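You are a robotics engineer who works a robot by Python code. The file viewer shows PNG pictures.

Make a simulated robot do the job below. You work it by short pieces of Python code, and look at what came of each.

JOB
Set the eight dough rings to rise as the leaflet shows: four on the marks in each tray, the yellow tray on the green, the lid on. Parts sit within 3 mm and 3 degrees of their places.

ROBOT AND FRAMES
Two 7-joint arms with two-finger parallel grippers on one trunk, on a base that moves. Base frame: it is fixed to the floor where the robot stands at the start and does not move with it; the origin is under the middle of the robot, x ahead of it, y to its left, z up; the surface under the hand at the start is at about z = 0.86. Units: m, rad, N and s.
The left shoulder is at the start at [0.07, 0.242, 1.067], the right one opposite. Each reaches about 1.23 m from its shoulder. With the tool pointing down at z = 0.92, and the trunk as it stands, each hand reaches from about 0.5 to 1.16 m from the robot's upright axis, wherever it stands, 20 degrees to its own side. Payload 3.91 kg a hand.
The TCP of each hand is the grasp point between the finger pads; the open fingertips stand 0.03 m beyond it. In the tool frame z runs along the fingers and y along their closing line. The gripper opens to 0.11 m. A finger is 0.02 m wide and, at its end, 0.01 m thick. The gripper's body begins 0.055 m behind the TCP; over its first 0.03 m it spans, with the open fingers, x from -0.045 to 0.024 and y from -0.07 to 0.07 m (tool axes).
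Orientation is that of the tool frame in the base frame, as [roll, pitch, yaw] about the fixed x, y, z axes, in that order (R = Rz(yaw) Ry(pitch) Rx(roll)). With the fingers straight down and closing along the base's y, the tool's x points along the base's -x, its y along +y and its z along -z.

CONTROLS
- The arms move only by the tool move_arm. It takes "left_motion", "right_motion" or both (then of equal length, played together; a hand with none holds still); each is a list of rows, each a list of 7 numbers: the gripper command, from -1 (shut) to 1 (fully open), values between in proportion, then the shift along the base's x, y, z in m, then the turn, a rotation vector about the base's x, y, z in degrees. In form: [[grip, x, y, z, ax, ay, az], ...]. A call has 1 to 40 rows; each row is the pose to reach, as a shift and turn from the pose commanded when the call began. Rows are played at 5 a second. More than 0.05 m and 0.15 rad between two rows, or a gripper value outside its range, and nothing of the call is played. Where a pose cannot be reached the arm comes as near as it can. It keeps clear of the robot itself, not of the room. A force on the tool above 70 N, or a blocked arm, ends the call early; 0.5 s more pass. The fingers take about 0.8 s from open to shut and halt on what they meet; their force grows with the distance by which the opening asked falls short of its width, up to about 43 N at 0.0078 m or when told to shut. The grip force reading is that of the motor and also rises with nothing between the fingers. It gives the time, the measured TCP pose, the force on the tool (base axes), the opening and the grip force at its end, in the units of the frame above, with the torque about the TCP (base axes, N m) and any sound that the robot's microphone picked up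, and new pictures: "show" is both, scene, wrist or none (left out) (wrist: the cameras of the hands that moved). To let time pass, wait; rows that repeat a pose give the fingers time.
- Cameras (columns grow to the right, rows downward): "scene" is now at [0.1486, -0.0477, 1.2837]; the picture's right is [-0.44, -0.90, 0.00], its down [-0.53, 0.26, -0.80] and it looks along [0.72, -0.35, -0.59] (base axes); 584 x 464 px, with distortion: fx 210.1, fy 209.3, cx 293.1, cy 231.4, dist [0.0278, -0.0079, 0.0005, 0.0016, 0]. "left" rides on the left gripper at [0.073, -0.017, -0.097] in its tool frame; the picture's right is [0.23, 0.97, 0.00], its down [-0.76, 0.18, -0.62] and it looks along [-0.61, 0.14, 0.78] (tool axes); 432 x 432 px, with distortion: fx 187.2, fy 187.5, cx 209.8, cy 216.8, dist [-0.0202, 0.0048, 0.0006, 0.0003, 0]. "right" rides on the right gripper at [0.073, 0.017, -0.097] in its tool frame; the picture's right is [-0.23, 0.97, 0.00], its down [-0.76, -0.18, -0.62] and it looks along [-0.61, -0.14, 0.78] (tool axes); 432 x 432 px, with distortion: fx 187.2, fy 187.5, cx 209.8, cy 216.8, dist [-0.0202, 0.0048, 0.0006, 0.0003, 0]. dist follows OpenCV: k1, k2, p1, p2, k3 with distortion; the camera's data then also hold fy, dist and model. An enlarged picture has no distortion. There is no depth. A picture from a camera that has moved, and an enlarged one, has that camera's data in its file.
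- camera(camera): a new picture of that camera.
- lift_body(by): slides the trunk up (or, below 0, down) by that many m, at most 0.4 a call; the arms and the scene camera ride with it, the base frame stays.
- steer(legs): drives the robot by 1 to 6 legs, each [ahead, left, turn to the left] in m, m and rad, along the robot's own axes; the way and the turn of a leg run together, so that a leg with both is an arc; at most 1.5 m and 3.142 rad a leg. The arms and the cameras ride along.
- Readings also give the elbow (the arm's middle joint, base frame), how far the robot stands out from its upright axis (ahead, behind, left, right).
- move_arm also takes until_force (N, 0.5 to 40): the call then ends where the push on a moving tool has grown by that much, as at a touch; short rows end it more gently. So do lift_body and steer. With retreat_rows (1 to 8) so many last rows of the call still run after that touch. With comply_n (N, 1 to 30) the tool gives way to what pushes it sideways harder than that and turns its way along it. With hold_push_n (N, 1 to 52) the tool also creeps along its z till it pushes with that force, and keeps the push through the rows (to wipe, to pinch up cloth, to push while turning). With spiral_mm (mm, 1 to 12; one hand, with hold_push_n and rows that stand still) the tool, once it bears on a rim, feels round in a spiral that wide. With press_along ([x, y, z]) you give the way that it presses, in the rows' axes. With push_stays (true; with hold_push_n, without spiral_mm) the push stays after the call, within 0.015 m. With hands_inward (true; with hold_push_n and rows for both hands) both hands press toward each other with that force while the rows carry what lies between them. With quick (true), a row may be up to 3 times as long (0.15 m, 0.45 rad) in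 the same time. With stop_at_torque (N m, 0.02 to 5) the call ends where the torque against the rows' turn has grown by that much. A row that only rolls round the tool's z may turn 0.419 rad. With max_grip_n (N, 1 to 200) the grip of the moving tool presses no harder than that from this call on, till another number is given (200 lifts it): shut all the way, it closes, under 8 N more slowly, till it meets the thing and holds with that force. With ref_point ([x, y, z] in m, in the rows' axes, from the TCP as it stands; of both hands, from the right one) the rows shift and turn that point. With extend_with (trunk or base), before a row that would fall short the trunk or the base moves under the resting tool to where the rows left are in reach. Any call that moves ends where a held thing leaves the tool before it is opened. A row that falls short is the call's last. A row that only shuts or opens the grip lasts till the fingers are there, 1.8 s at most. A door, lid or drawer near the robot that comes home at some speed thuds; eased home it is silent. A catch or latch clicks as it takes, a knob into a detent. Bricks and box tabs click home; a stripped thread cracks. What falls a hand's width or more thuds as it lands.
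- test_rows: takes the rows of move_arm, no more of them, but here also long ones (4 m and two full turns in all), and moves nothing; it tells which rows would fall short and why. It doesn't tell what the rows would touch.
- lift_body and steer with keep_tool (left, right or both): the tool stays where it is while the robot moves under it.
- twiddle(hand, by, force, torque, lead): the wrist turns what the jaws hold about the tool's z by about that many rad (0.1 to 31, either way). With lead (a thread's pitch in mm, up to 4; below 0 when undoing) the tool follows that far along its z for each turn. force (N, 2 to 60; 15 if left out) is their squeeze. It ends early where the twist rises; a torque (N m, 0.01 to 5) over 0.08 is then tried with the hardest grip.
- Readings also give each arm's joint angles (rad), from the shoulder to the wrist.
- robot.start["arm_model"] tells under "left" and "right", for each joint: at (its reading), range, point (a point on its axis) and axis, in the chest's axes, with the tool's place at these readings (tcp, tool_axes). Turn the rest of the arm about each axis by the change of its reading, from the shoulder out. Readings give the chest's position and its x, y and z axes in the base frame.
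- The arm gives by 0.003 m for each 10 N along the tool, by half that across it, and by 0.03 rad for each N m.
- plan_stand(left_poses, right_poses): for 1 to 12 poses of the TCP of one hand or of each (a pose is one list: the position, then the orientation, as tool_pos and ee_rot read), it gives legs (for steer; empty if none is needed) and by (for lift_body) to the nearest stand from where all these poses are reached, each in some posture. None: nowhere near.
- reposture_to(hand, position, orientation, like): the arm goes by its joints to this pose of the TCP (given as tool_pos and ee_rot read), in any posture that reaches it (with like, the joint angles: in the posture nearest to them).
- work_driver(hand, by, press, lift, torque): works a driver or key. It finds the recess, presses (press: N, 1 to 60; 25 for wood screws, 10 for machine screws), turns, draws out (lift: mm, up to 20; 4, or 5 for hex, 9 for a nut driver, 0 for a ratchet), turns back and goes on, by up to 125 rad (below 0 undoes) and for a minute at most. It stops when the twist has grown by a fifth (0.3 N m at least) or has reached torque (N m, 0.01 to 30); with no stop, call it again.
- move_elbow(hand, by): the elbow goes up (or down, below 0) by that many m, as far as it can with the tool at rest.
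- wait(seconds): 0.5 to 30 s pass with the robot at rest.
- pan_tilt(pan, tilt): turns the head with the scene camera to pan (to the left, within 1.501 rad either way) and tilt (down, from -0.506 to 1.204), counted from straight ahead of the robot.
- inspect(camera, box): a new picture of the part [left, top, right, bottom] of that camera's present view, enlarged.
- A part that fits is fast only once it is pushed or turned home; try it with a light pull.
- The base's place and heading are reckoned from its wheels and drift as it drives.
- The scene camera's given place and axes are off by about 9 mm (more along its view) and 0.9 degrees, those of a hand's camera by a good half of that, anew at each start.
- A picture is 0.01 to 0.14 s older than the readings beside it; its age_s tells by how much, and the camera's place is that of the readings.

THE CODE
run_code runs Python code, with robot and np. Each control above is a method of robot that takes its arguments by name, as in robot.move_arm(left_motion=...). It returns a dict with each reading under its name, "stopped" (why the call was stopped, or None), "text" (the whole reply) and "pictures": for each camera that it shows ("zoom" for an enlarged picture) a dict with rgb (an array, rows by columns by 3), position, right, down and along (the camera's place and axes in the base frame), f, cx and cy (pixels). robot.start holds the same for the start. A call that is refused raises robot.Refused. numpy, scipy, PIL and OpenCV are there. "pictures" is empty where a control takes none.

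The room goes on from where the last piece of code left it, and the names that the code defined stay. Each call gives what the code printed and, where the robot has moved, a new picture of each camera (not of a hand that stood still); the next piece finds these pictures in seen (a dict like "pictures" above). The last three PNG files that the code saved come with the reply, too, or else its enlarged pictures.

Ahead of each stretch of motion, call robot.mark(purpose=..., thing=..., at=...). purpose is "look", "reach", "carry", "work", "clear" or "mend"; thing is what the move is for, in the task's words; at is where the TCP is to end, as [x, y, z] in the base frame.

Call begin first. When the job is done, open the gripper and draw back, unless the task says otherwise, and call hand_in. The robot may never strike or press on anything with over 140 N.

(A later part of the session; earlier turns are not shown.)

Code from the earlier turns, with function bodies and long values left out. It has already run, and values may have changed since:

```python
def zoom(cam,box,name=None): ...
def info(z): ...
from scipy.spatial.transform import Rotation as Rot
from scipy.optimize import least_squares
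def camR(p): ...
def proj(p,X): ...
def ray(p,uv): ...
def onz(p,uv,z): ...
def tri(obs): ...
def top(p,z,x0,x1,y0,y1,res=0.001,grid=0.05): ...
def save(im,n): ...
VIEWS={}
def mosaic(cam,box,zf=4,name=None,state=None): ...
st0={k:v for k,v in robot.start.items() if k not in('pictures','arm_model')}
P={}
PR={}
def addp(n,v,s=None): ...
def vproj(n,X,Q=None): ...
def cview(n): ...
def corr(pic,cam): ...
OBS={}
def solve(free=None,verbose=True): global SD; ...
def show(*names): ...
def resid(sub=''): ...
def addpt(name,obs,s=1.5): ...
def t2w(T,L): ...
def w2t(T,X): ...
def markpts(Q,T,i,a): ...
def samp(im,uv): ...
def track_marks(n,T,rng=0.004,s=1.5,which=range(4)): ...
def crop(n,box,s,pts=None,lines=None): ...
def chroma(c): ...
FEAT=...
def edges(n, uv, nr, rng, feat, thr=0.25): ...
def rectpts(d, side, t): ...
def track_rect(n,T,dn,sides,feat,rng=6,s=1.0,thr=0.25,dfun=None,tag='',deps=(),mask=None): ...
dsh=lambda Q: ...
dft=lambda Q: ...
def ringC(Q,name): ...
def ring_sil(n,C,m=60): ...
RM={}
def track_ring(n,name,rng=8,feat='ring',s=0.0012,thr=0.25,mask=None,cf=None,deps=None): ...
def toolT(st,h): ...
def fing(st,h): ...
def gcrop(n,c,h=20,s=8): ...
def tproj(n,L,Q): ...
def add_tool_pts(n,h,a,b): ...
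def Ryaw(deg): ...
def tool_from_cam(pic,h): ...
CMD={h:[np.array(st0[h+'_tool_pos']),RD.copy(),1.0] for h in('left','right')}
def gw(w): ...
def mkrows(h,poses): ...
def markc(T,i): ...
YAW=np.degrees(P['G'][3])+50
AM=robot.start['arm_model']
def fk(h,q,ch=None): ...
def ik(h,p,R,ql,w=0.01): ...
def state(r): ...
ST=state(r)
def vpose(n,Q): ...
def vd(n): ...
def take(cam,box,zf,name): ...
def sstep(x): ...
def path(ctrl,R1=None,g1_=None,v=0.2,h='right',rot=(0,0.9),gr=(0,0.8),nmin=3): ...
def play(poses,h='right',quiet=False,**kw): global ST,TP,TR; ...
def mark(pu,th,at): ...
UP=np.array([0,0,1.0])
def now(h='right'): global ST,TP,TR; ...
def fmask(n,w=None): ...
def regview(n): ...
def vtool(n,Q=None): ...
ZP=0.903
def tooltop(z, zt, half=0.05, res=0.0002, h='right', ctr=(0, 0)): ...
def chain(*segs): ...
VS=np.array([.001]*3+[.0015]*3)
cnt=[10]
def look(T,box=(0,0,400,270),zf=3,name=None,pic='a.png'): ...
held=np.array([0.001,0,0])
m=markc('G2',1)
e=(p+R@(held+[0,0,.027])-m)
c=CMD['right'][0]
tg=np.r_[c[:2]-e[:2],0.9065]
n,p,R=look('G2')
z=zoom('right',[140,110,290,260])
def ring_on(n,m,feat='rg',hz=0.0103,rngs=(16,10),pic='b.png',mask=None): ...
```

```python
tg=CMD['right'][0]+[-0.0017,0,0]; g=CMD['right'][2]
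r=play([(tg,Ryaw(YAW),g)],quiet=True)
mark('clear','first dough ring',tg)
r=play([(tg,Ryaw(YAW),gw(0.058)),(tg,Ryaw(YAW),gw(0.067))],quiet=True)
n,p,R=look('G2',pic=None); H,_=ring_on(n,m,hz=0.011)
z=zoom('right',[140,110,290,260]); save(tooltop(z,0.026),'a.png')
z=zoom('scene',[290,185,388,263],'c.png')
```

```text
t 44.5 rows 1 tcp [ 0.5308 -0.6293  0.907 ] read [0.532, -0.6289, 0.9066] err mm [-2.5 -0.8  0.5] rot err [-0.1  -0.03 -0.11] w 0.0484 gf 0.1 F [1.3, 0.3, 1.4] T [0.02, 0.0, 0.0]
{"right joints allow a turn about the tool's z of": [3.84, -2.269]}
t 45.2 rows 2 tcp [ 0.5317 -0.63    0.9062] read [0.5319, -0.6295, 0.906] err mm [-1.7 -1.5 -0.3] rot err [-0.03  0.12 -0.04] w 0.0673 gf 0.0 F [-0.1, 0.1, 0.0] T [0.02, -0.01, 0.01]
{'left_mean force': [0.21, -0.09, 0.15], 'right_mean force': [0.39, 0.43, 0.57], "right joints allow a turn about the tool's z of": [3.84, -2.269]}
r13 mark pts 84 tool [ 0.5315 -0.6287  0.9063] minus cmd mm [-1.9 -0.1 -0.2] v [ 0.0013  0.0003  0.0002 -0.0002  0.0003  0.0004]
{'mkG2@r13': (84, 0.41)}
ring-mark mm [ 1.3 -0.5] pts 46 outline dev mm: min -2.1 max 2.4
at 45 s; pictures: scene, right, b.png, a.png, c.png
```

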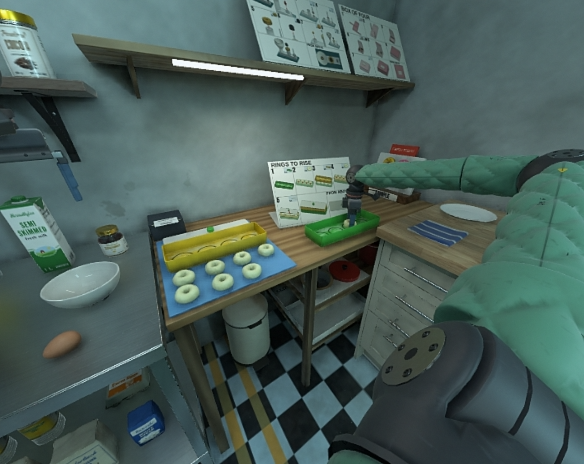

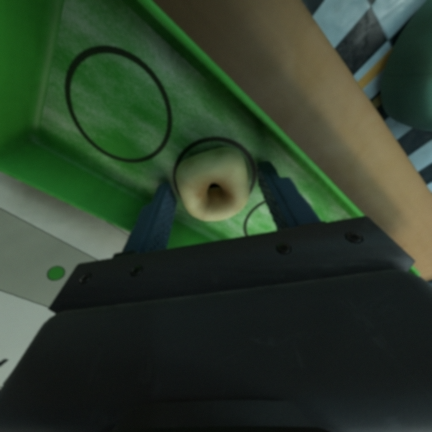

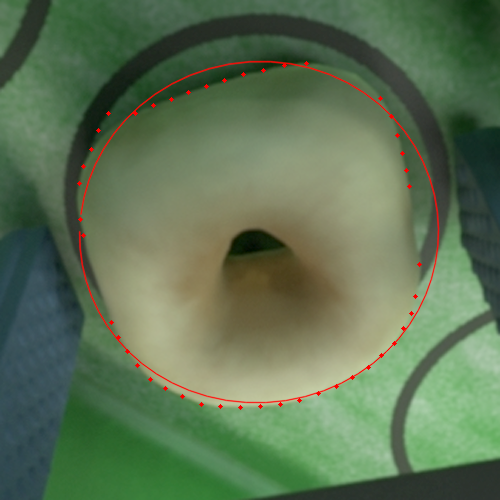

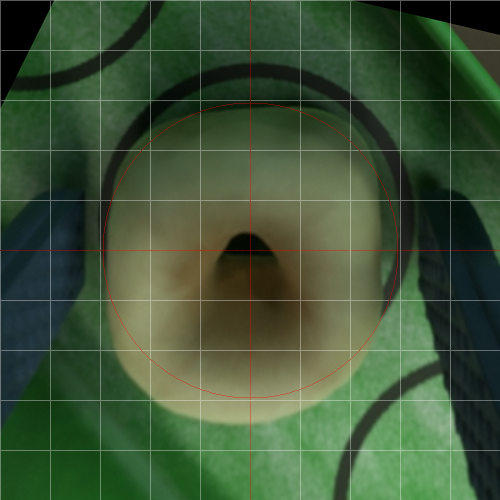

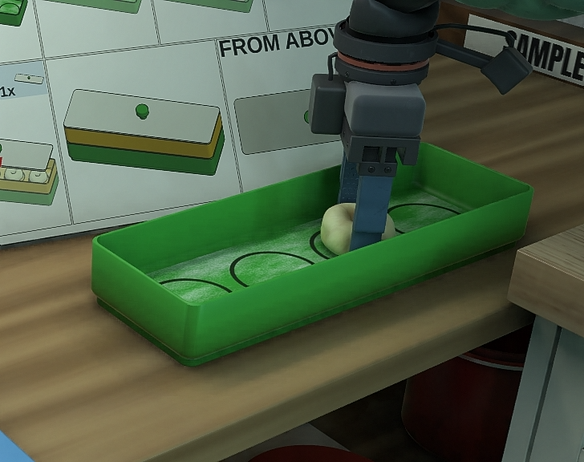

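```python
RY=Ryaw(YAW)
def arc(to,zc,lift=None,drop=None,**kw):
    p0=CMD['right'][0]; to=np.asarray(to,float); d=to[:2]-p0[:2]; d=d/np.linalg.norm(d)*min(0.12,np.linalg.norm(d)*0.35)
    c=([np.r_[p0[:2],lift]] if lift else [])+[np.r_[p0[:2],zc],np.r_[p0[:2]+d,zc+0.005],np.r_[to[:2]-d,zc+0.005],np.r_[to[:2],zc]]+([np.r_[to[:2],drop]] if drop else [])+[to]
    return path(c,**kw)
def to_ring(i,word,zc=0.98):
    mark('reach',word+' dough ring',np.r_[P['R%d'%i],ZP])
    play(arc(np.r_[P['R%d'%i],0.95],zc,lift=CMD['right'][0][2]+0.015,R1=RY,g1_=gw(0.071),gr=(0.35,0.8),rot=(0.2,0.95),v=0.24))
    cnt[0]+=1; n='r%d'%cnt[0]; take('right',[140,80,290,230],2.88,n)
    H,_=ring_on(n,np.r_[P['R%d'%i],P['rz'][0]-0.0103],feat='ring',pic='a.png'); p,R=vtool(n)
    d=(H-p)[:2]; print('ring - tool mm',(d*1e3).round(1),'tool z',p[2]); return d
d=to_ring(4,'second')
```

```text
STOPPED: stopped in row 11 (right hand): the arm was blocked (forearm on something outside); the commanded pose is now the measured one
t 48.0 rows 15 tcp [ 0.5996 -0.377   0.9835] read [0.5993, -0.3781, 0.9843] err mm [ -40.  -138.6   33.5] rot err [-0.02 -0.27 -0.02] w 0.0702 gf 0.0 F [-0.5, 0.0, -1.1] T [-0.03, 0.02, -0.02]
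{"right joints allow a turn about the tool's z of": [3.142, -2.793], 'the right forearm leant on something, up to 51 N': '', 'stops so far': 1, 'stopped in row 11 (right hand)': 'the arm was blocked (forearm on something outside); the commanded pose is now the measured one'}
  q [0.539, 1.374, -0.185, 1.965, 1.538, -1.96, -0.201] elbow [0.1553, -0.5443, 0.9886] chest [0.01, 0.2228, 1.0659] base [-0.0001, 0.2265, -0.005]
Traceback (most recent call last):
  File "code32", line 13, in <module>
    d=to_ring(4,'second')
  File "code32", line 11, in to_ring
    H,_=ring_on(n,np.r_[P['R%d'%i],P['rz'][0]-0.0103],feat='ring',pic='a.png'); p,R=vtool(n)
        ~~~~~~~^^^^^^^^^^^^^^^^^^^^^^^^^^^^^^^^^^^^^^^^^^^^^^^^^^^^^^^^^^^^^^^
  File "code30", line 8, in ring_on
    rs=OBS['H@'+n][0](P)*2; del OBS['H@'+n]
       ~~~^^^^^^^^
KeyError: 'H@r14'
at 48 s; pictures: scene, right, 191_zoom.png
```

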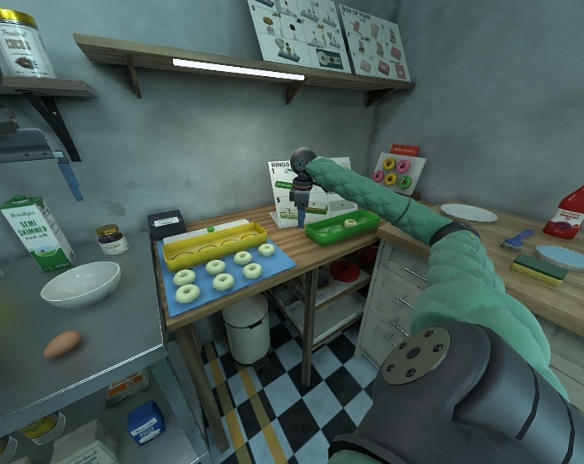

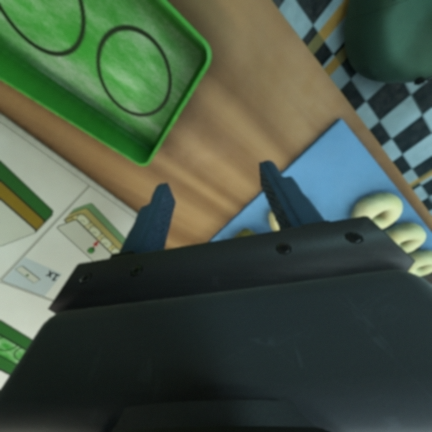

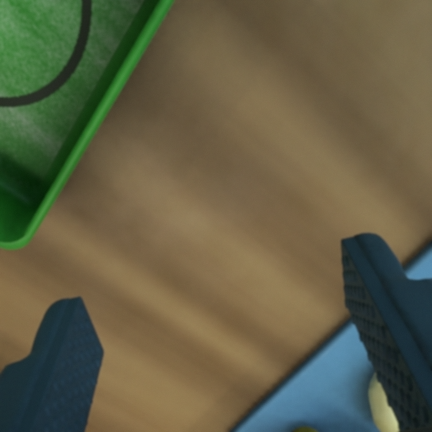

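```python
z=zoom('scene',[370,170,584,330],'a.png')
def chest(st): return (np.array(st['chest position']),np.array(st['chest axes']).T)
qn=np.array(ST['right_joint angles']); c=chest(ST)
# take out the model's small chest tilt
a,b,_=fk('right',qn,c); dR=TR@b.T; u,_,vt=np.linalg.svd(dR); dR=u@vt; c=(c[0],dR@c[1]); a,b,_=fk('right',qn,c); CH=(c[0]+TP-a,c[1]); print(TP-a,fk('right',qn)[2][3])
def jac(q):
    a,b,_=fk('right',q); J=np.zeros((6,7))
    for i in range(7):
        d=q.copy(); d[i]+=1e-5; a2,b2,_=fk('right',d); W=(b2-b)@b.T/1e-5; J[:,i]=np.r_[(a2-a)/1e-5,W[2,1],W[0,2],W[1,0]]
    return a,b,J
QS=np.array([[-0.07,2.058,0.311,1.733,2.087,-1.691,0.29],[-0.305,1.944,0.288,2.229,1.826,-1.323,0.08],[-0.377,1.934,0.276,2.236,1.759,-1.265,0.099],[-0.236,2.068,0.15,2.225,1.892,-1.19,1.641],[-0.312,2.066,0.141,2.232,1.834,-1.129,1.663],[0.532,1.923,-0.682,1.716,1.848,-1.403,-0.74],[0.496,1.857,-0.675,1.662,1.805,-1.384,-0.749],qn])
def follow(q,poses,W=np.ones(7),sub=2):
    q=q.copy(); out=[]
    for p,R,*_ in poses:
        for k in range(sub+1):
            a,b,J=jac(q); e=np.r_[p-a,Rot.from_matrix(R@b.T).as_rotvec()]/max(1,sub-k); Jw=J/W
            q+=Jw.T@np.linalg.solve(Jw@J.T+1e-8*np.eye(6),e)
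        out.append(q.copy())
    return np.array(out)
def line(qa,qb,zc=None):
    a,Ra,_=fk('right',qa); b,Rb,_=fk('right',qb); sv=list(CMD['right']); CMD['right']=[a,Ra,0]
    ps=path([np.r_[a[:2],zc],np.r_[b[:2],zc],b] if zc else [b],Rb); CMD['right']=sv; return ps
for i in range(len(QS)-1):
    q=follow(QS[i],line(QS[i],QS[i+1],0.985 if i in(4,6) else None))[-1]
    print(i,'pred',q.round(2),fk('right',q)[2][3].round(3),'real',QS[i+1].round(2),fk('right',QS[i+1])[2][3].round(3))
```

```text
[ 0.0087 -0.003  -0.0012] [ 0.1683 -0.5476  0.9834]
0 pred [-0.31  1.94  0.3   2.23  1.82 -1.33  0.08] [ 0.177 -0.521  1.244] real [-0.3   1.94  0.29  2.23  1.83 -1.32  0.08] [ 0.177 -0.519  1.248]
1 pred [-0.37  1.94  0.27  2.24  1.76 -1.26  0.1 ] [ 0.189 -0.521  1.238] real [-0.38  1.93  0.28  2.24  1.76 -1.26  0.1 ] [ 0.189 -0.522  1.235]
2 pred [-0.24  2.04  0.17  2.23  1.88 -1.21  1.65] [ 0.178 -0.498  1.297] real [-0.24  2.07  0.15  2.22  1.89 -1.19  1.64] [ 0.179 -0.493  1.308]
3 pred [-0.31  2.06  0.14  2.23  1.83 -1.13  1.66] [ 0.197 -0.494  1.298] real [-0.31  2.07  0.14  2.23  1.83 -1.13  1.66] [ 0.197 -0.493  1.299]
4 pred [ 0.53  1.92 -0.68  1.72  1.85 -1.4  -0.74] [ 0.022 -0.535  1.218] real [ 0.53  1.92 -0.68  1.72  1.85 -1.4  -0.74] [ 0.022 -0.535  1.219]
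5 pred [ 0.5   1.86 -0.68  1.66  1.8  -1.39 -0.75] [ 0.044 -0.545  1.19 ] real [ 0.5   1.86 -0.68  1.66  1.8  -1.38 -0.75] [ 0.044 -0.545  1.191]
6 pred [ 0.52  1.36 -0.16  1.97  1.53 -1.98 -0.2 ] [ 0.171 -0.546  0.975] real [ 0.54  1.37 -0.18  1.96  1.54 -1.96 -0.2 ] [ 0.168 -0.548  0.983]
at 48 s; pictures: a.png
```

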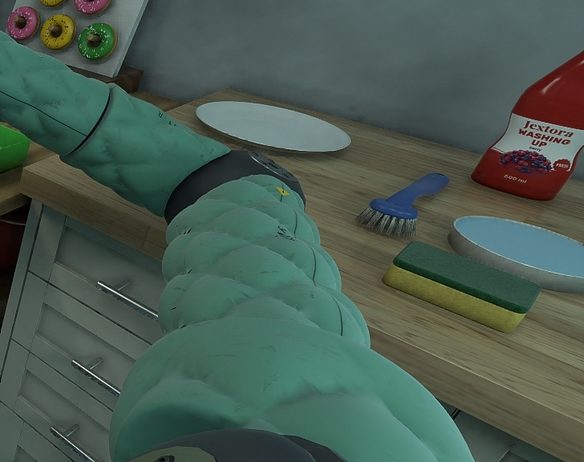

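```python
RG=np.array(AM['right']['range'])
gy=np.degrees(P['G2'][3]); yy=np.degrees(P['Y'][3])
def whole(trayyaw=90,order=((4,0),(1,2),(5,3),(2,0),(6,1),(3,2),(7,3))):
    sv=list(CMD['right']); CMD['right']=[np.r_[P['R4'],0.95],RY,0]; segs=[]
    def add(nm,ps): segs.append((nm,ps)); CMD['right']=list(ps[-1])
    for k,(ri,mi) in enumerate(order):
        dz=0.038*(k>=3)
        if k==3:
            add('Ygrip',arc(t2w(P['Y'],[-0.056,0,0.04])[0],0.99,R1=Ryaw(yy+trayyaw))); add('Yput',arc(t2w(P['G2'],[-0.056,0,0.078])[0],1.0,R1=Ryaw(gy+trayyaw)))
        add('R%d'%ri,arc(np.r_[P['R%d'%ri],ZP],0.98+dz,R1=RY) if k else path([np.r_[P['R4'],ZP]]))
        add('m%d'%mi,arc(markc('G2',mi)+[0,0,0.036+dz],0.98+dz))
    add('Lgrip',arc(P['L'][:3]+[0,0,0.04],1.02)); add('Lput',arc(P['G2'][:3]+[0,0,0.12],1.03)); CMD['right']=sv; return segs
def simulate(q,segs,verbose=False):
    zs=[];mg=[]
    for nm,ps in segs:
        Q=follow(q,ps,sub=1); q=Q[-1]; E=np.array([fk('right',x)[2][3] for x in Q]); zs.append(E[:,2].min()); mg.append(np.minimum(Q-RG[:,0],RG[:,1]-Q).min())
        if verbose: print(nm,q.round(2),'elbow',E[-1].round(2),'min z %.2f margin %.2f'%(zs[-1],mg[-1]))
    return np.round(zs,2),np.round(min(mg),2)
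segs=whole(); cand={}
for q2 in(1.95,2.1,2.25,2.4):
    def f(q):
        a,b,_=fk('right',q); return np.r_[(a-np.r_[P['R4'],0.95])*3,Rot.from_matrix(b@RY.T).as_rotvec(),q[1]-q2]
    q=least_squares(f,QS[1]).x; cand[q2]=q; print(q.round(2),fk('right',q)[2][3].round(2),*simulate(q,segs))
    pth=[fk('right',qn+(q-qn)*s) for s in np.linspace(0,1,7)]
    print('   tool',np.array([x[0] for x in pth]).round(3).tolist(),'\n   elbow',np.array([x[2][3] for x in pth]).round(2).tolist())
```

```text
[-0.6   1.95  0.58  2.05  1.82 -1.38  0.01] [ 0.23 -0.51  1.22] [1.21 0.94 0.94 0.93 0.93 0.93 0.94 0.85 0.86 1.17 0.75 0.75 0.75 0.75 0.77 0.77 0.84 0.86] -0.54
   tool [[0.6, -0.377, 0.984], [0.584, -0.392, 0.98], [0.579, -0.393, 0.983], [0.585, -0.379, 0.987], [0.6, -0.348, 0.985], [0.62, -0.301, 0.974], [0.64, -0.238, 0.95]] 
   elbow [[0.17, -0.55, 0.98], [0.13, -0.56, 1.02], [0.12, -0.56, 1.07], [0.12, -0.56, 1.12], [0.14, -0.55, 1.16], [0.18, -0.53, 1.2], [0.23, -0.51, 1.22]]
[-0.44  2.1   0.32  2.05  1.93 -1.21 -0.05] [ 0.23 -0.48  1.3 ] [1.29 1.17 1.15 0.89 0.84 0.85 0.83 0.84 0.85 0.87 0.85 0.85 0.82 0.82 0.83 0.83 1.15 0.92] -0.29
   tool [[0.6, -0.377, 0.984], [0.584, -0.391, 0.981], [0.579, -0.392, 0.985], [0.585, -0.377, 0.989], [0.6, -0.346, 0.987], [0.62, -0.3, 0.975], [0.64, -0.238, 0.95]] 
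   elbow [[0.17, -0.55, 0.98], [0.13, -0.56, 1.03], [0.11, -0.56, 1.09], [0.11, -0.55, 1.16], [0.13, -0.54, 1.21], [0.18, -0.51, 1.27], [0.23, -0.48, 1.3]]
[-0.37  2.25  0.16  2.05  2.05 -1.06 -0.12] [ 0.24 -0.44  1.37] [1.36 1.24 1.24 1.25 1.25 1.23 1.23 1.16 1.21 1.19 1.14 0.9  0.9  1.13 0.89 0.89 0.92 0.92] -0.14
   tool [[0.6, -0.377, 0.984], [0.583, -0.392, 0.982], [0.577, -0.392, 0.987], [0.583, -0.376, 0.992], [0.598, -0.345, 0.99], [0.619, -0.299, 0.978], [0.64, -0.238, 0.95]] 
   elbow [[0.17, -0.55, 0.98], [0.13, -0.56, 1.05], [0.1, -0.56, 1.12], [0.11, -0.54, 1.19], [0.13, -0.52, 1.26], [0.18, -0.48, 1.32], [0.24, -0.44, 1.37]]
[-0.35  2.4   0.04  2.05  2.19 -0.92 -0.22] [ 0.25 -0.38  1.42] [1.41 1.28 1.28 1.32 1.32 1.33 1.33 1.28 1.28 1.25 1.25 1.25 1.26 1.24 1.25 1.22 1.22 1.16] -0.11
   tool [[0.6, -0.377, 0.984], [0.581, -0.392, 0.983], [0.573, -0.392, 0.988], [0.578, -0.375, 0.994], [0.594, -0.344, 0.993], [0.616, -0.297, 0.98], [0.64, -0.238, 0.95]] 
   elbow [[0.17, -0.55, 0.98], [0.12, -0.56, 1.06], [0.1, -0.55, 1.14], [0.1, -0.53, 1.23], [0.13, -0.5, 1.31], [0.18, -0.45, 1.38], [0.25, -0.38, 1.42]]
at 48 s; pictures: none, as the robot has not moved
```

```python
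_play=play
def play(poses,h='right',**kw):
    if len(poses)>6:
        Q=follow(np.array(ST['right_joint angles']),poses); E=np.array([fk('right',x)[2][3] for x in Q]); mg=np.minimum(Q-RG[:,0],RG[:,1]-Q).min()
        print('predicted elbow min z %.2f, joint margin %.2f'%(E[:,2].min(),mg)); assert E[:,2].min()>1.1,'elbow would sink'
        if mg<0.03:
            t=robot.test_rows(right_motion=mkrows(h,poses))['text']; print(t); assert t.startswith('every')
    r=_play(poses,h,**kw)
    if r['stopped'] and 'until_force' not in kw: raise RuntimeError('stopped')
    return r
st0["right joints allow a turn about the tool's z of"]=0; st0['left_mean force']=0
tg=np.r_[P['R4'],0.96]
mark('mend','second dough ring (lift the elbow off the counter on the way)',tg)
r=robot.reposture_to(hand='right',position=tg.tolist(),orientation=Rot.from_matrix(RY).as_euler('xyz').tolist(),like=cand[2.4].tolist()); print(r['text']); ST=state(r)
CMD['right']=[tg,RY,gw(0.071)]
def see_ring(i):
    cnt[0]+=1; n='r%d'%cnt[0]; take('right',[140,80,290,230],2.88,n)
    H,_=ring_on(n,np.r_[P['R%d'%i],P['rz'][0]-0.0103],feat='ring',pic='a.png'); p,R=vtool(n)
    d=(H-p)[:2]; print('ring - tool mm',(d*1e3).round(1),'tool',p,'rot',np.degrees(Rot.from_matrix(R@RY.T).as_rotvec())); return d
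d=see_ring(4)
```

```text
t: 53.1
left_tool_pos: [0.7404, 0.217, 1.174]
left_ee_rot: [3.14, -0.003, 3.139]
left_ft_force: [-0.5, 0.8, 0.2]
left_ft_torque: [-0.02, -0.04, -0.01]
left_gripper_width: 0.11
left_finger_force: 0.0
left_joint angles: [1.707, 0.393, -1.164, 1.635, 1.735, -2.014, 1.306]
left_elbow: [0.5779, 0.6437, 1.1529]
right_tool_pos: [0.64, -0.2386, 0.9603]
right_ee_rot: [-3.14, -0.001, -2.484]
right_ft_force: [-0.1, -0.9, -0.2]
right_ft_torque: [0.0, -0.02, -0.03]
right_gripper_width: 0.0702
right_finger_force: 0.1
right_joint angles: [-0.34, 2.353, 0.08, 2.044, 2.15, -0.981, -0.192]
right_elbow: [0.2317, -0.3967, 1.417]
trunk travel left (down, up): [-0.512, 0.428]
robot x, y, heading: [-0.0002, 0.2265, -0.005]
stands out: [0.796, 0.27, 0.506, 0.725]
chest position: [0.0105, 0.2238, 1.0658]
chest axes: [[1.0, -0.0022, -0.009], [0.0022, 1.0, 0.0027], [0.009, -0.0027, 1.0]]
head pan, tilt: [-0.798, 0.499]
stops so far: 1
ring-mark mm [-1.4  0.9] pts 60 outline dev mm: min -1.2 max 1.1
ring - tool mm [ 0.2 -0.3] tool [ 0.6381 -0.2373  0.9592] rot [-0.0402  0.0243  0.0366]
at 53 s; pictures: scene, right, a.png
```

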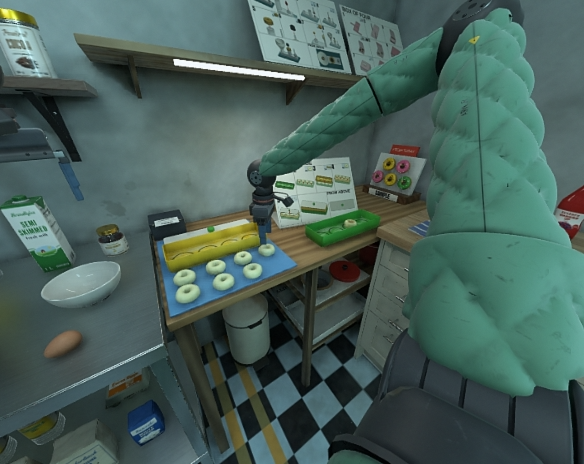

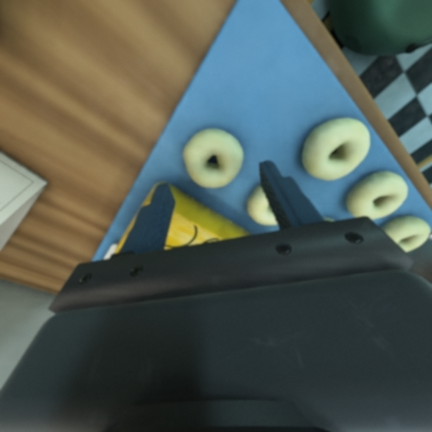

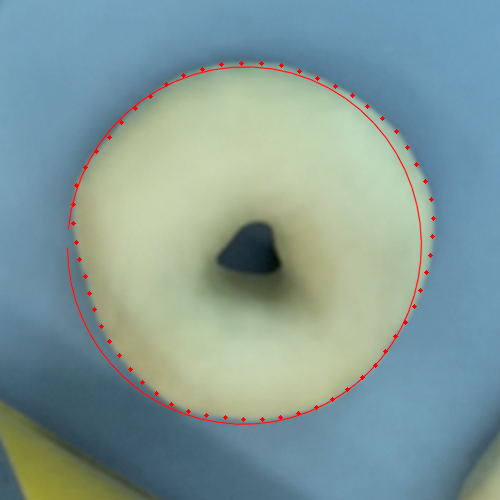

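```python
GW=0.052
def grip_ring(d,z=0.9025):
    c=CMD['right'][0]; tg=np.r_[c[:2]+d,z]
    r=play(path([tg+UP*0.025,tg],v=0.11)+[(tg,RY,gw(w)) for w in(0.062,0.056,GW)],quiet=True)
    return tooltop(zoom('right',[140,110,290,260]),0.024)
mark('reach','second dough ring',np.r_[P['R4'],ZP])
a=grip_ring(d,0.903)
m=markc('G2',0); mark('carry','second dough ring',m+UP*0.036)
c=CMD['right'][0]; r=play(path([c+UP*0.02],v=0.1),quiet=True)
save(np.hstack([a,tooltop(zoom('right',[140,110,290,260]),0.024)]),'a.png'); z=zoom('scene',[220,200,318,278],'b.png')
```

```text
predicted elbow min z 1.39, joint margin 0.21
t 60.2 rows 7 tcp [ 0.6393 -0.2383  0.9022] read [0.638, -0.2373, 0.9031] err mm [-0.5  0.4 -0.8] rot err [ 0.01  0.11 -0.05] w 0.0517 gf 1.0 F [-0.1, 0.2, 0.2] T [0.01, -0.02, -0.01]
{'right_mean force': [0.05, -0.14, 0.1], 'stops so far': 1}
t 61.2 rows 3 tcp [ 0.6409 -0.2374  0.9234] read [0.6415, -0.2378, 0.9238] err mm [1.1 1.2 0.4] rot err [-0.01  0.09  0.01] w 0.0517 gf 0.9 F [-0.3, -0.3, 0.0] T [-0.02, 0.01, -0.01]
{'stops so far': 1}
at 61 s; pictures: scene, right, a.png, b.png
```

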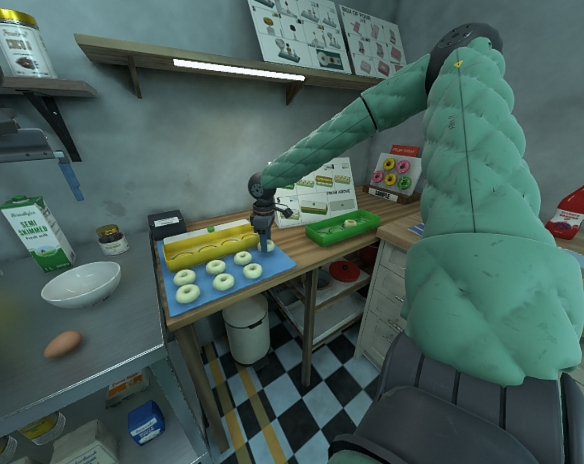

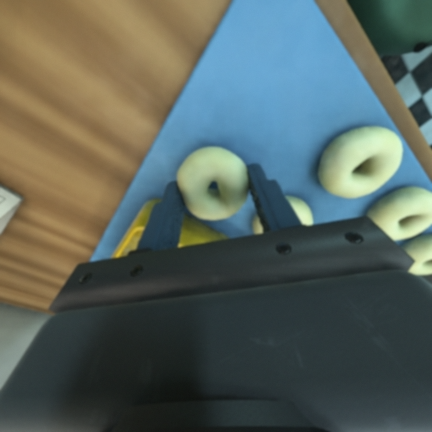

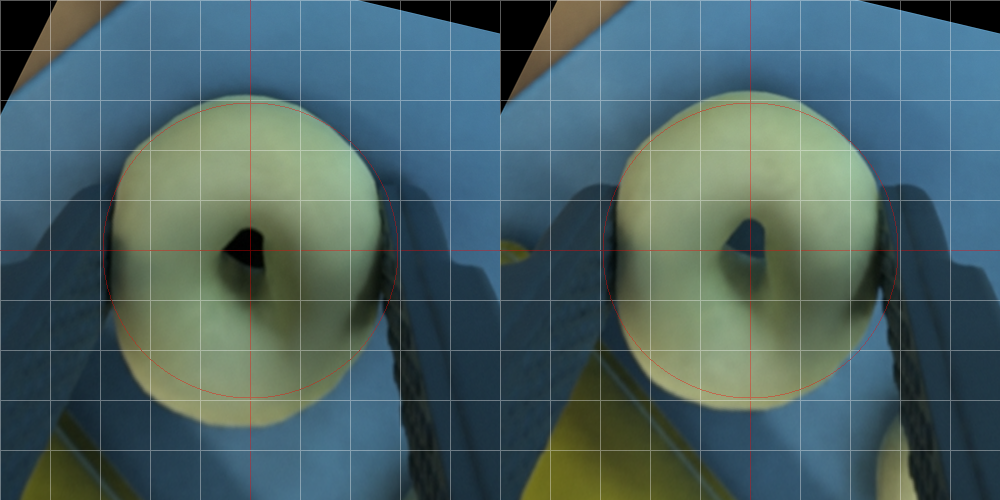

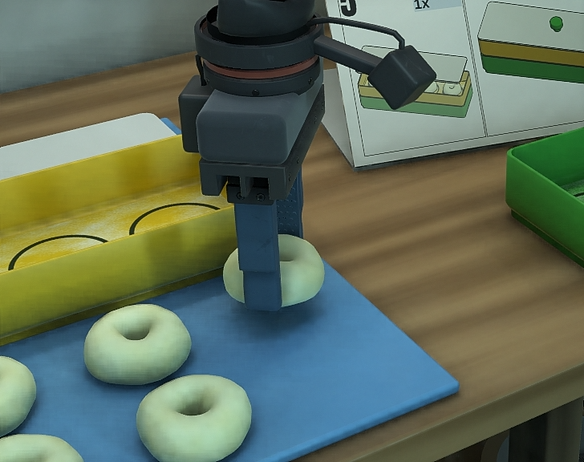

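```python
held=np.array([-0.0008,0,0.025])
def carry(T,mi,zc=0.985,hz=0.085):
    m=markc(T,mi); hv=np.r_[(m-RY@held)[:2]+[0.0015,0],m[2]+hz]
    play(arc(hv,zc,v=0.22))
    n,p,R=look(T); e=p+R@held-m; print('ring - mark mm',(e*1e3).round(1)); return m,n,e
m,n,e=carry('G2',0)
```

```text
predicted elbow min z 1.27, joint margin 0.26
t 66.1 rows 19 tcp [ 0.512  -0.7067  0.9556] read [0.5129, -0.7064, 0.9553] err mm [-1.2  0.5  0.2] rot err [0.06 0.2  0.01] w 0.0512 gf 0.2 F [0.0, -0.6, -0.1] T [0.0, -0.01, -0.04]
{'stops so far': 1}
  q [0.204, 2.007, -0.579, 1.485, 2.044, -1.283, -0.986] elbow [0.0612, -0.5145, 1.2803] chest [0.0097, 0.2221, 1.0671] base [-0.0002, 0.2264, -0.005]
r16 mark pts 57 tool [ 0.5124 -0.7069  0.9562] minus cmd mm [-0.7  0.3  0.9] v [-0.0003  0.0006 -0.0003 -0.0005 -0.0003  0.0008]
{'mkG2@r16': (57, 0.23)}
ring - mark mm [ 0.7  0.4 60.9]
at 66 s; pictures: scene, right, a.png
```

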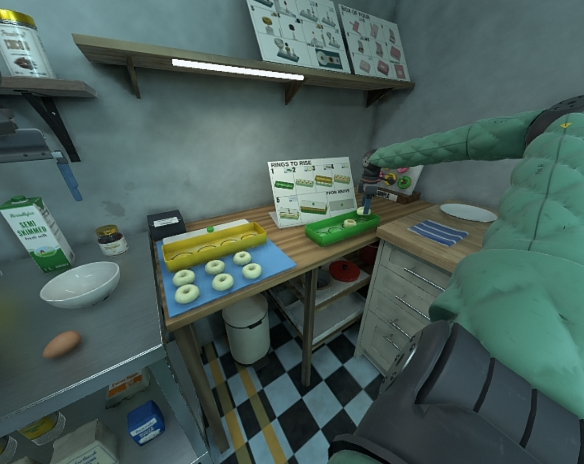

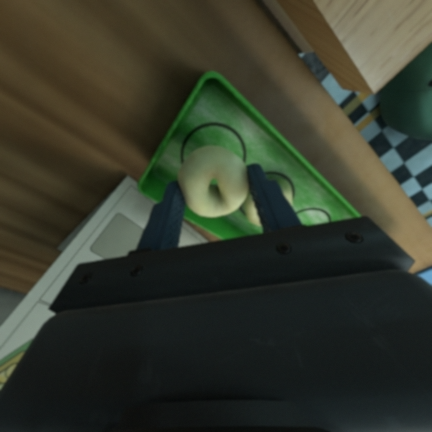

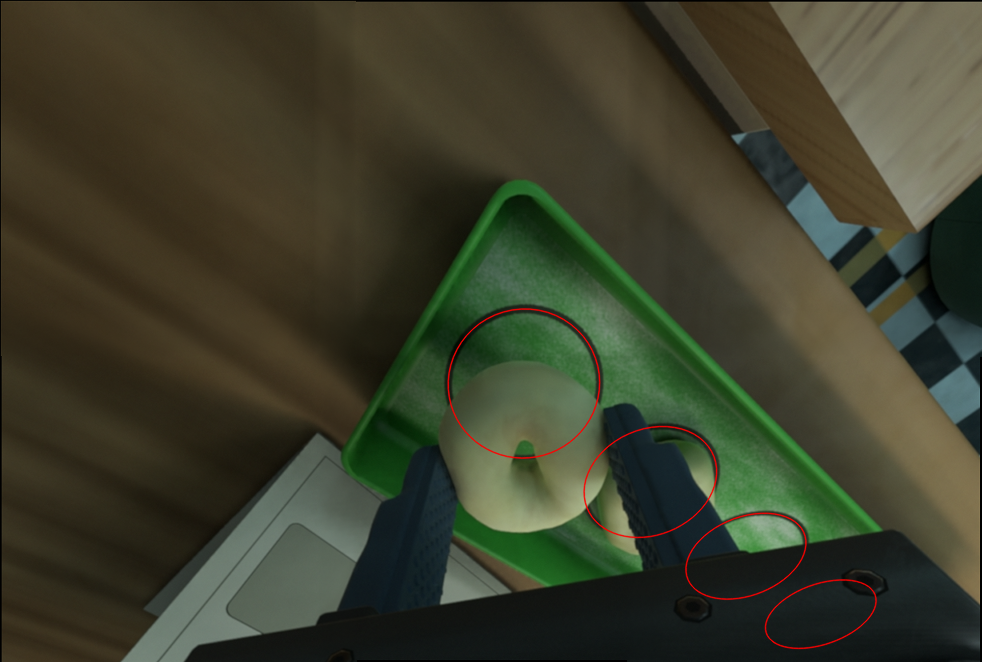

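```python
def setdown(T,m,e,feat,dz=0.0352):
    c=CMD['right'][0]; tg=np.r_[c[:2]-e[:2],m[2]+dz]
    play(path([tg+UP*0.03,tg],v=0.075),quiet=True)
    n,p,R=look(T,pic=None); print('by tool',((p+R@held-m)*1e3).round(1)); H,_=ring_on(n,m,feat); return n,p,R,H
n,p,R,H=setdown('G2',m,e,'rg')
```

```text
t 67.5 rows 5 tcp [ 0.5109 -0.7071  0.9054] read [0.5117, -0.7073, 0.9062] err mm [-1.5  0.5 -0.2] rot err [0.03 0.13 0.01] w 0.0516 gf 0.1 F [-0.7, -0.4, 1.4] T [-0.01, -0.01, 0.01]
{'stops so far': 1}
r17 mark pts 23 tool [ 0.5109 -0.7072  0.9056] minus cmd mm [-1.5  0.4  0. ] v [-0.0001  0.0001 -0.0002 -0.     -0.0003  0.0004]
{'mkG2@r17': (23, 0.28)}
by tool [-0.8  0.  10.2]
ring-mark mm [-0.2 -0.6] pts 26 outline dev mm: min -1.1 max 1.3
at 68 s; pictures: scene, right, b.png
```

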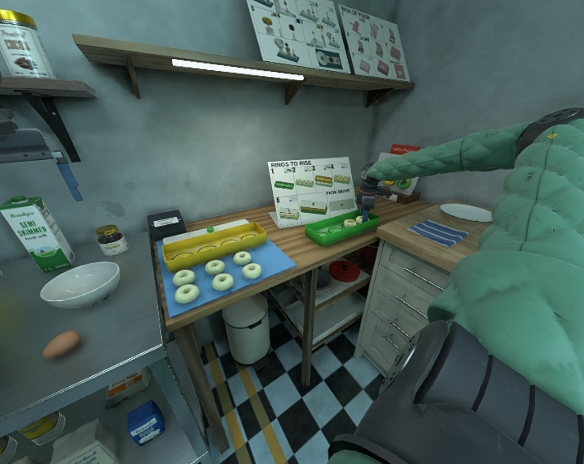

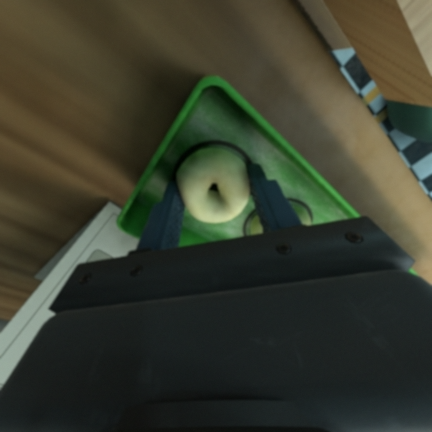

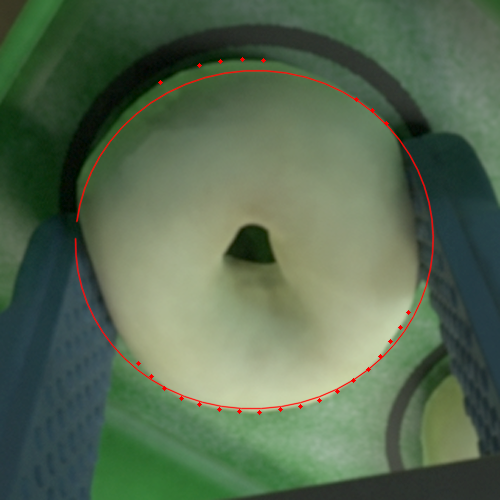

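```python
st0['stops so far']=0
def release(T,m,word,feat):
    c=CMD['right'][0]; mark('clear',word+' dough ring',c)
    play([(c,RY,gw(0.059)),(c,RY,gw(0.067))],quiet=True)
    n,p,R=look(T,pic=None); H,_=ring_on(n,m,feat); return np.linalg.norm((H-m)[:2])
def to_ring(i,word,zc=0.98):
    mark('reach',word+' dough ring',np.r_[P['R%d'%i],ZP])
    play(arc(np.r_[P['R%d'%i],0.95],zc,lift=CMD['right'][0][2]+0.015,R1=RY,g1_=gw(0.071),gr=(0.35,0.8),rot=(0.2,0.95),v=0.22))
    return see_ring(i)
err=release('G2',m,'second','rg')
if err<0.0018: d=to_ring(1,'third')
```

```text
t 68.5 rows 2 tcp [ 0.5116 -0.7073  0.9054] read [0.5119, -0.7073, 0.9066] err mm [-0.9  0.3 -0.2] rot err [-0.1   0.03 -0.17] w 0.0663 gf 0.1 F [0.6, 0.0, 0.1] T [0.0, 0.0, -0.02]
{'right_mean force': [-0.23, -0.33, 0.43]}
r18 mark pts 24 tool [ 0.5112 -0.707   0.9055] minus cmd mm [-1.3  0.6 -0.1] v [ 0.0004 -0.0002 -0.0002 -0.0001  0.0001  0.0003]
{'mkG2@r18': (24, 0.45)}
ring-mark mm [-0.6 -0.4] pts 40 outline dev mm: min -1.6 max 1.0
predicted elbow min z 1.26, joint margin 0.16
t 74.3 rows 23 tcp [ 0.5799 -0.1308  0.9493] read [0.5798, -0.1307, 0.9504] err mm [-0.7  2.6 -0.7] rot err [ 0.3  -0.01 -0.06] w 0.0698 gf 0.0 F [-0.5, 0.3, -0.5] T [0.01, 0.0, 0.01]
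  q [-0.384, 2.293, 0.272, 2.246, 2.014, -1.018, 0.134] elbow [0.2368, -0.4196, 1.3924] chest [0.0109, 0.2241, 1.0666] base [-0.0002, 0.2264, -0.005]
ring-mark mm [0.2 1.2] pts 60 outline dev mm: min -0.8 max 0.9
ring - tool mm [ 1.  -1.4] tool [ 0.5799 -0.1308  0.9493] rot [ 0.3021 -0.0083 -0.0602]
at 74 s; pictures: scene, right, b.png, a.png
```

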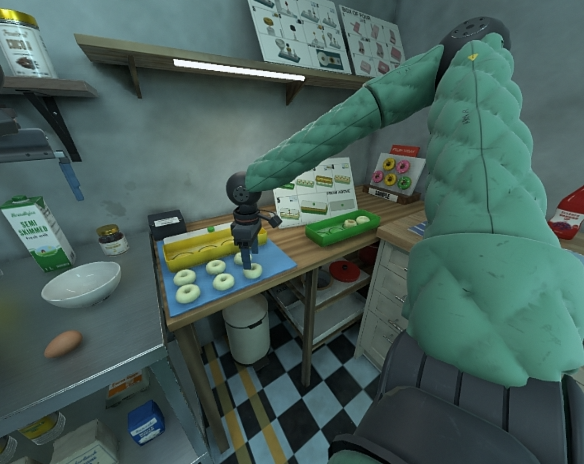

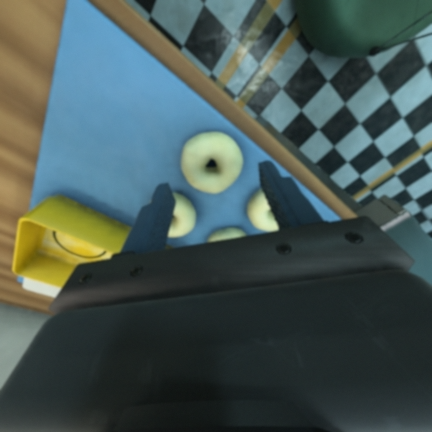

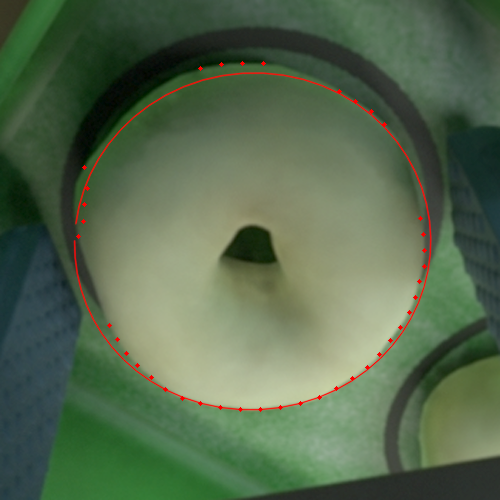

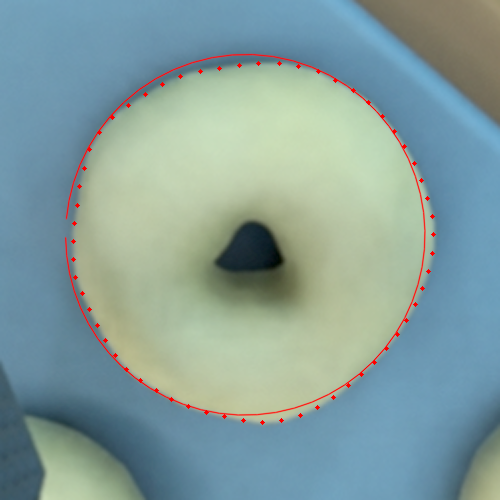

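```python
def pick(i,d,word,T,mi,zc=0.985):
    global held
    a=grip_ring(d,0.903); print('grip',ST['right_gripper_width'],ST['right_finger_force'])
    assert ST['right_finger_force']>=0.6,'weak grip'
    cnt[0]+=1; n='r%d'%cnt[0]; take('right',[140,110,290,260],2.88,n); p,R=vtool(n)
    H,im=ring_on(n,np.r_[p[:2],P['rz'][0]-0.0103],feat='ring',pic=None); L=R.T@(H-p); print('held',(L*1e3).round(1)); held=np.array([L[0],0,0.025])
    save(a,'c.png')
    mark('carry',word+' dough ring',markc(T,mi)+UP*0.035)
    return carry(T,mi,zc)
m,n,e=pick(1,d,'third','G2',2)
```

```text
predicted elbow min z 1.38, joint margin 0.26
t 76.5 rows 7 tcp [ 0.5828 -0.1353  0.9036] read [0.5821, -0.1362, 0.9039] err mm [ 1.2 -0.6  0.6] rot err [ 0.12 -0.08  0.  ] w 0.0519 gf 0.9 F [0.2, 0.1, 1.2] T [-0.02, -0.03, -0.03]
{'right_mean force': [-0.08, 0.11, 0.27]}
grip 0.0519 0.9
ring-mark mm [ 0.  -0.5] pts 37 outline dev mm: min -0.5 max 2.2
held [ 0.3 -0.4 24.8]
predicted elbow min z 1.26, joint margin 0.26
t 80.5 rows 17 tcp [ 0.551  -0.5519  0.9544] read [0.5504, -0.5518, 0.955] err mm [ 0.1 -1.  -0.9] rot err [ 0.15 -0.03 -0.03] w 0.0518 gf 0.7 F [-0.1, -1.0, -0.7] T [0.05, 0.05, -0.02]
  q [0.241, 1.97, -0.456, 1.773, 1.922, -1.309, -0.642] elbow [0.055, -0.5209, 1.2639] chest [0.0088, 0.2214, 1.0661] base [-0.0002, 0.2264, -0.005]
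r21 mark pts 99 tool [ 0.5506 -0.5519  0.9551] minus cmd mm [-0.3 -1.  -0.2] v [ 0.0002  0.0001 -0.0008 -0.     -0.0002  0.001 ]
{'mkG2@r21': (99, 0.39)}
ring - mark mm [ 1.2 -0.9 59.8]
at 80 s; pictures: scene, right, c.png, a.png
```

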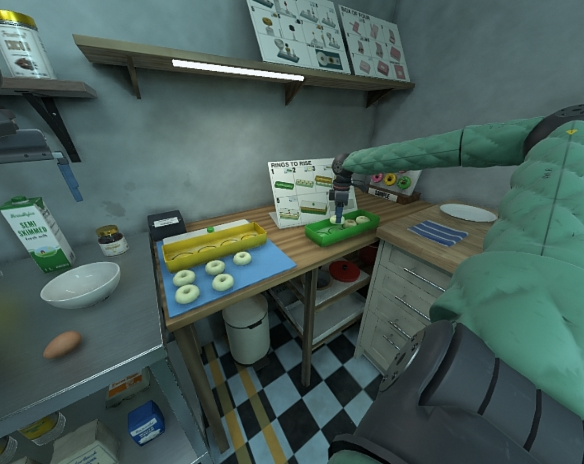

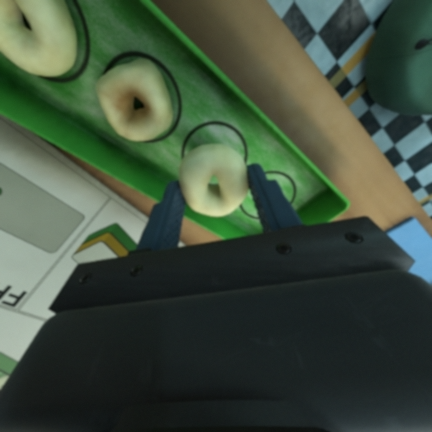

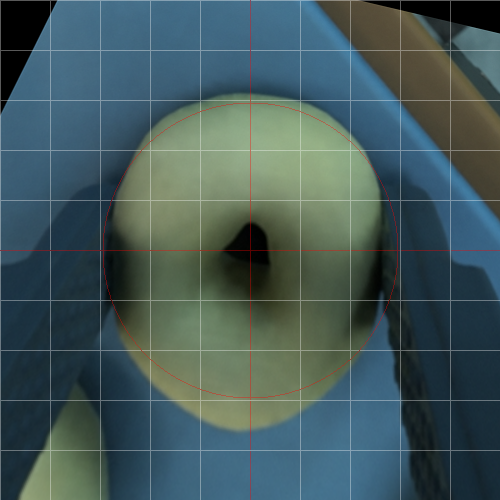

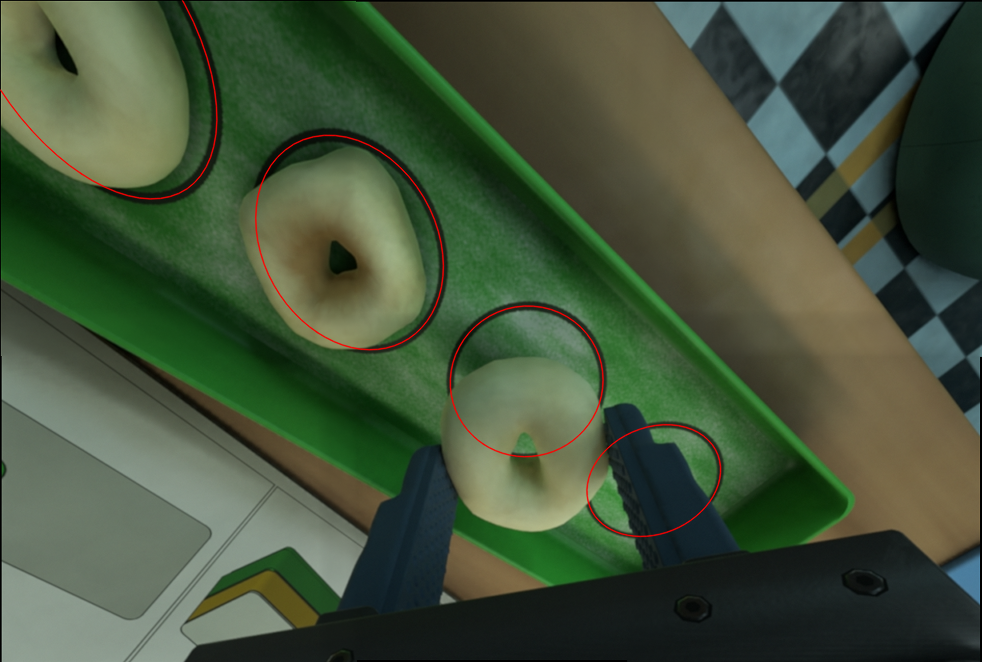

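```python
ims=[ring_on(n,markc('G2',i),'rg',pic=None,hz=hz,rngs=(20,14))[1] for i,hz in((1,0.011),(0,0.0103))]; save(ims[0],'a.png')
n,p,R,H=setdown('G2',m,e*0.8,'rg')
save(ring_on(n,markc('G2',1),'rg',pic=None,hz=0.011,rngs=(24,16))[1],'c.png')
```

```text
ring-mark mm [-0.1 -1.4] pts 55 outline dev mm: min -2.8 max 3.7
ring-mark mm [ 0.4 -1. ] pts 27 outline dev mm: min -0.8 max 0.4
t 81.8 rows 5 tcp [ 0.5508 -0.5503  0.9046] read [0.5514, -0.5509, 0.9056] err mm [ 0.9 -0.2 -0.9] rot err [ 0.15  0.03 -0.05] w 0.0518 gf 0.7 F [-0.3, 0.5, 0.9] T [-0.01, 0.0, 0.0]
r22 mark pts 78 tool [ 0.5502 -0.5502  0.9054] minus cmd mm [ 0.4 -0.1 -0.2] v [ 0.0004  0.0001 -0.0009 -0.0003 -0.0001  0.0009]
{'mkG2@r22': (78, 0.45)}
by tool [ 0.9  0.7 10. ]
ring-mark mm [0.7 0.2] pts 30 outline dev mm: min -0.5 max 3.4
ring-mark mm [ 0.1 -2. ] pts 54 outline dev mm: min -2.0 max 2.3
at 82 s; pictures: scene, right, a.png, b.png, c.png
```

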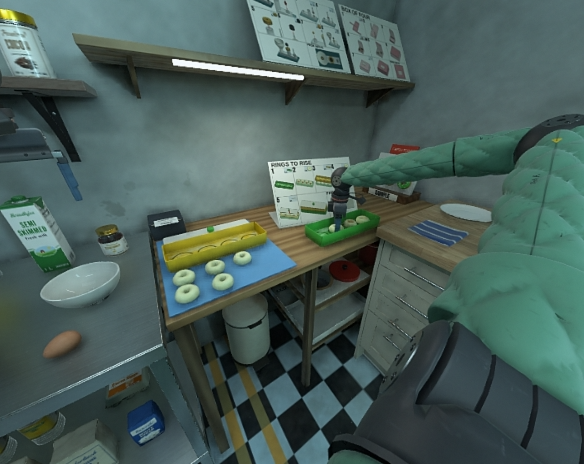

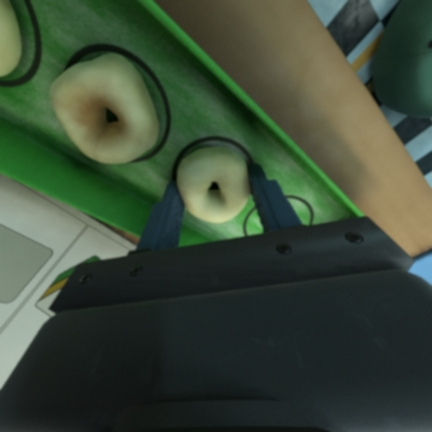

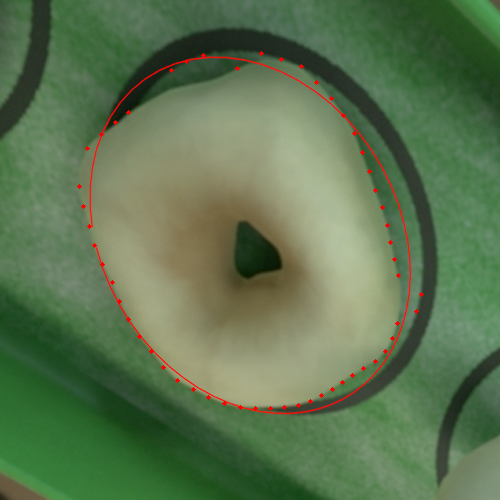

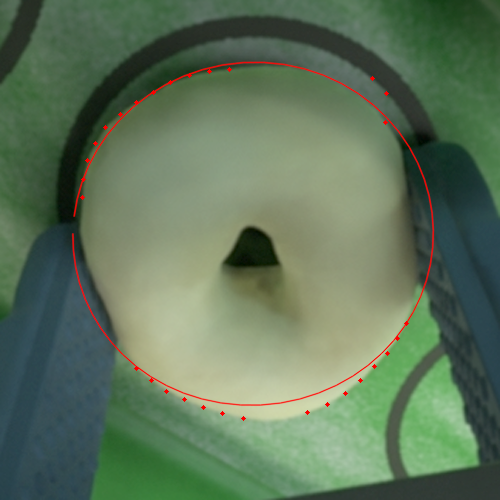

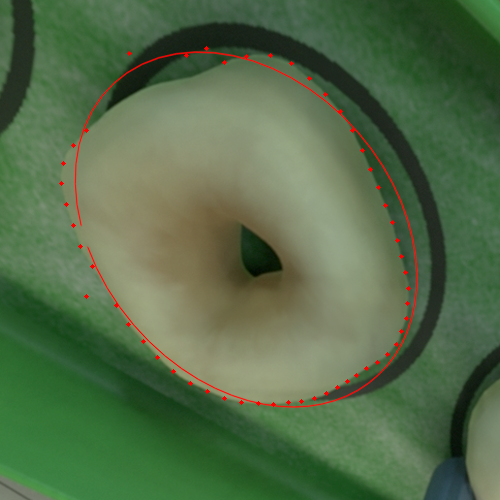

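```python
err=release('G2',m,'third','rg')
if err<0.0018: d=to_ring(5,'fourth')
```

```text
t 83.4 rows 2 tcp [ 0.5512 -0.549   0.9049] read [0.5498, -0.5493, 0.9041] err mm [ 1.3  1.2 -0.7] rot err [ 0.27  0.06 -0.1 ] w 0.0666 gf 0.1 F [0.0, -0.7, -0.2] T [0.0, -0.01, 0.03]
{'right_mean force': [0.11, -0.16, 0.25]}
r23 mark pts 73 tool [ 0.5496 -0.5491  0.9047] minus cmd mm [-0.2  1.1 -0.8] v [ 0.0006 -0.0012 -0.0008  0.0002  0.      0.0009]
{'mkG2@r23': (73, 0.49)}
ring-mark mm [1.4 0.2] pts 43 outline dev mm: min -1.4 max 1.8
predicted elbow min z 1.25, joint margin 0.24
t 87.8 rows 17 tcp [ 0.6586 -0.1507  0.9497] read [0.659, -0.1516, 0.9506] err mm [-0.1 -0.4 -0.3] rot err [ 0.3  -0.05 -0.14] w 0.0698 gf 0.1 F [-0.3, -0.5, -0.2] T [-0.01, 0.02, -0.03]
  q [-0.513, 2.318, 0.351, 2.065, 2.053, -1.045, 0.033] elbow [0.2873, -0.4055, 1.3796] chest [0.0101, 0.2244, 1.0669] base [-0.0002, 0.2265, -0.005]
ring-mark mm [0.2 0.2] pts 60 outline dev mm: min -1.3 max 1.0
ring - tool mm [0.3 0.6] tool [ 0.6586 -0.1507  0.9497] rot [ 0.3009 -0.0462 -0.1384]
at 88 s; pictures: scene, right, b.png, a.png
```

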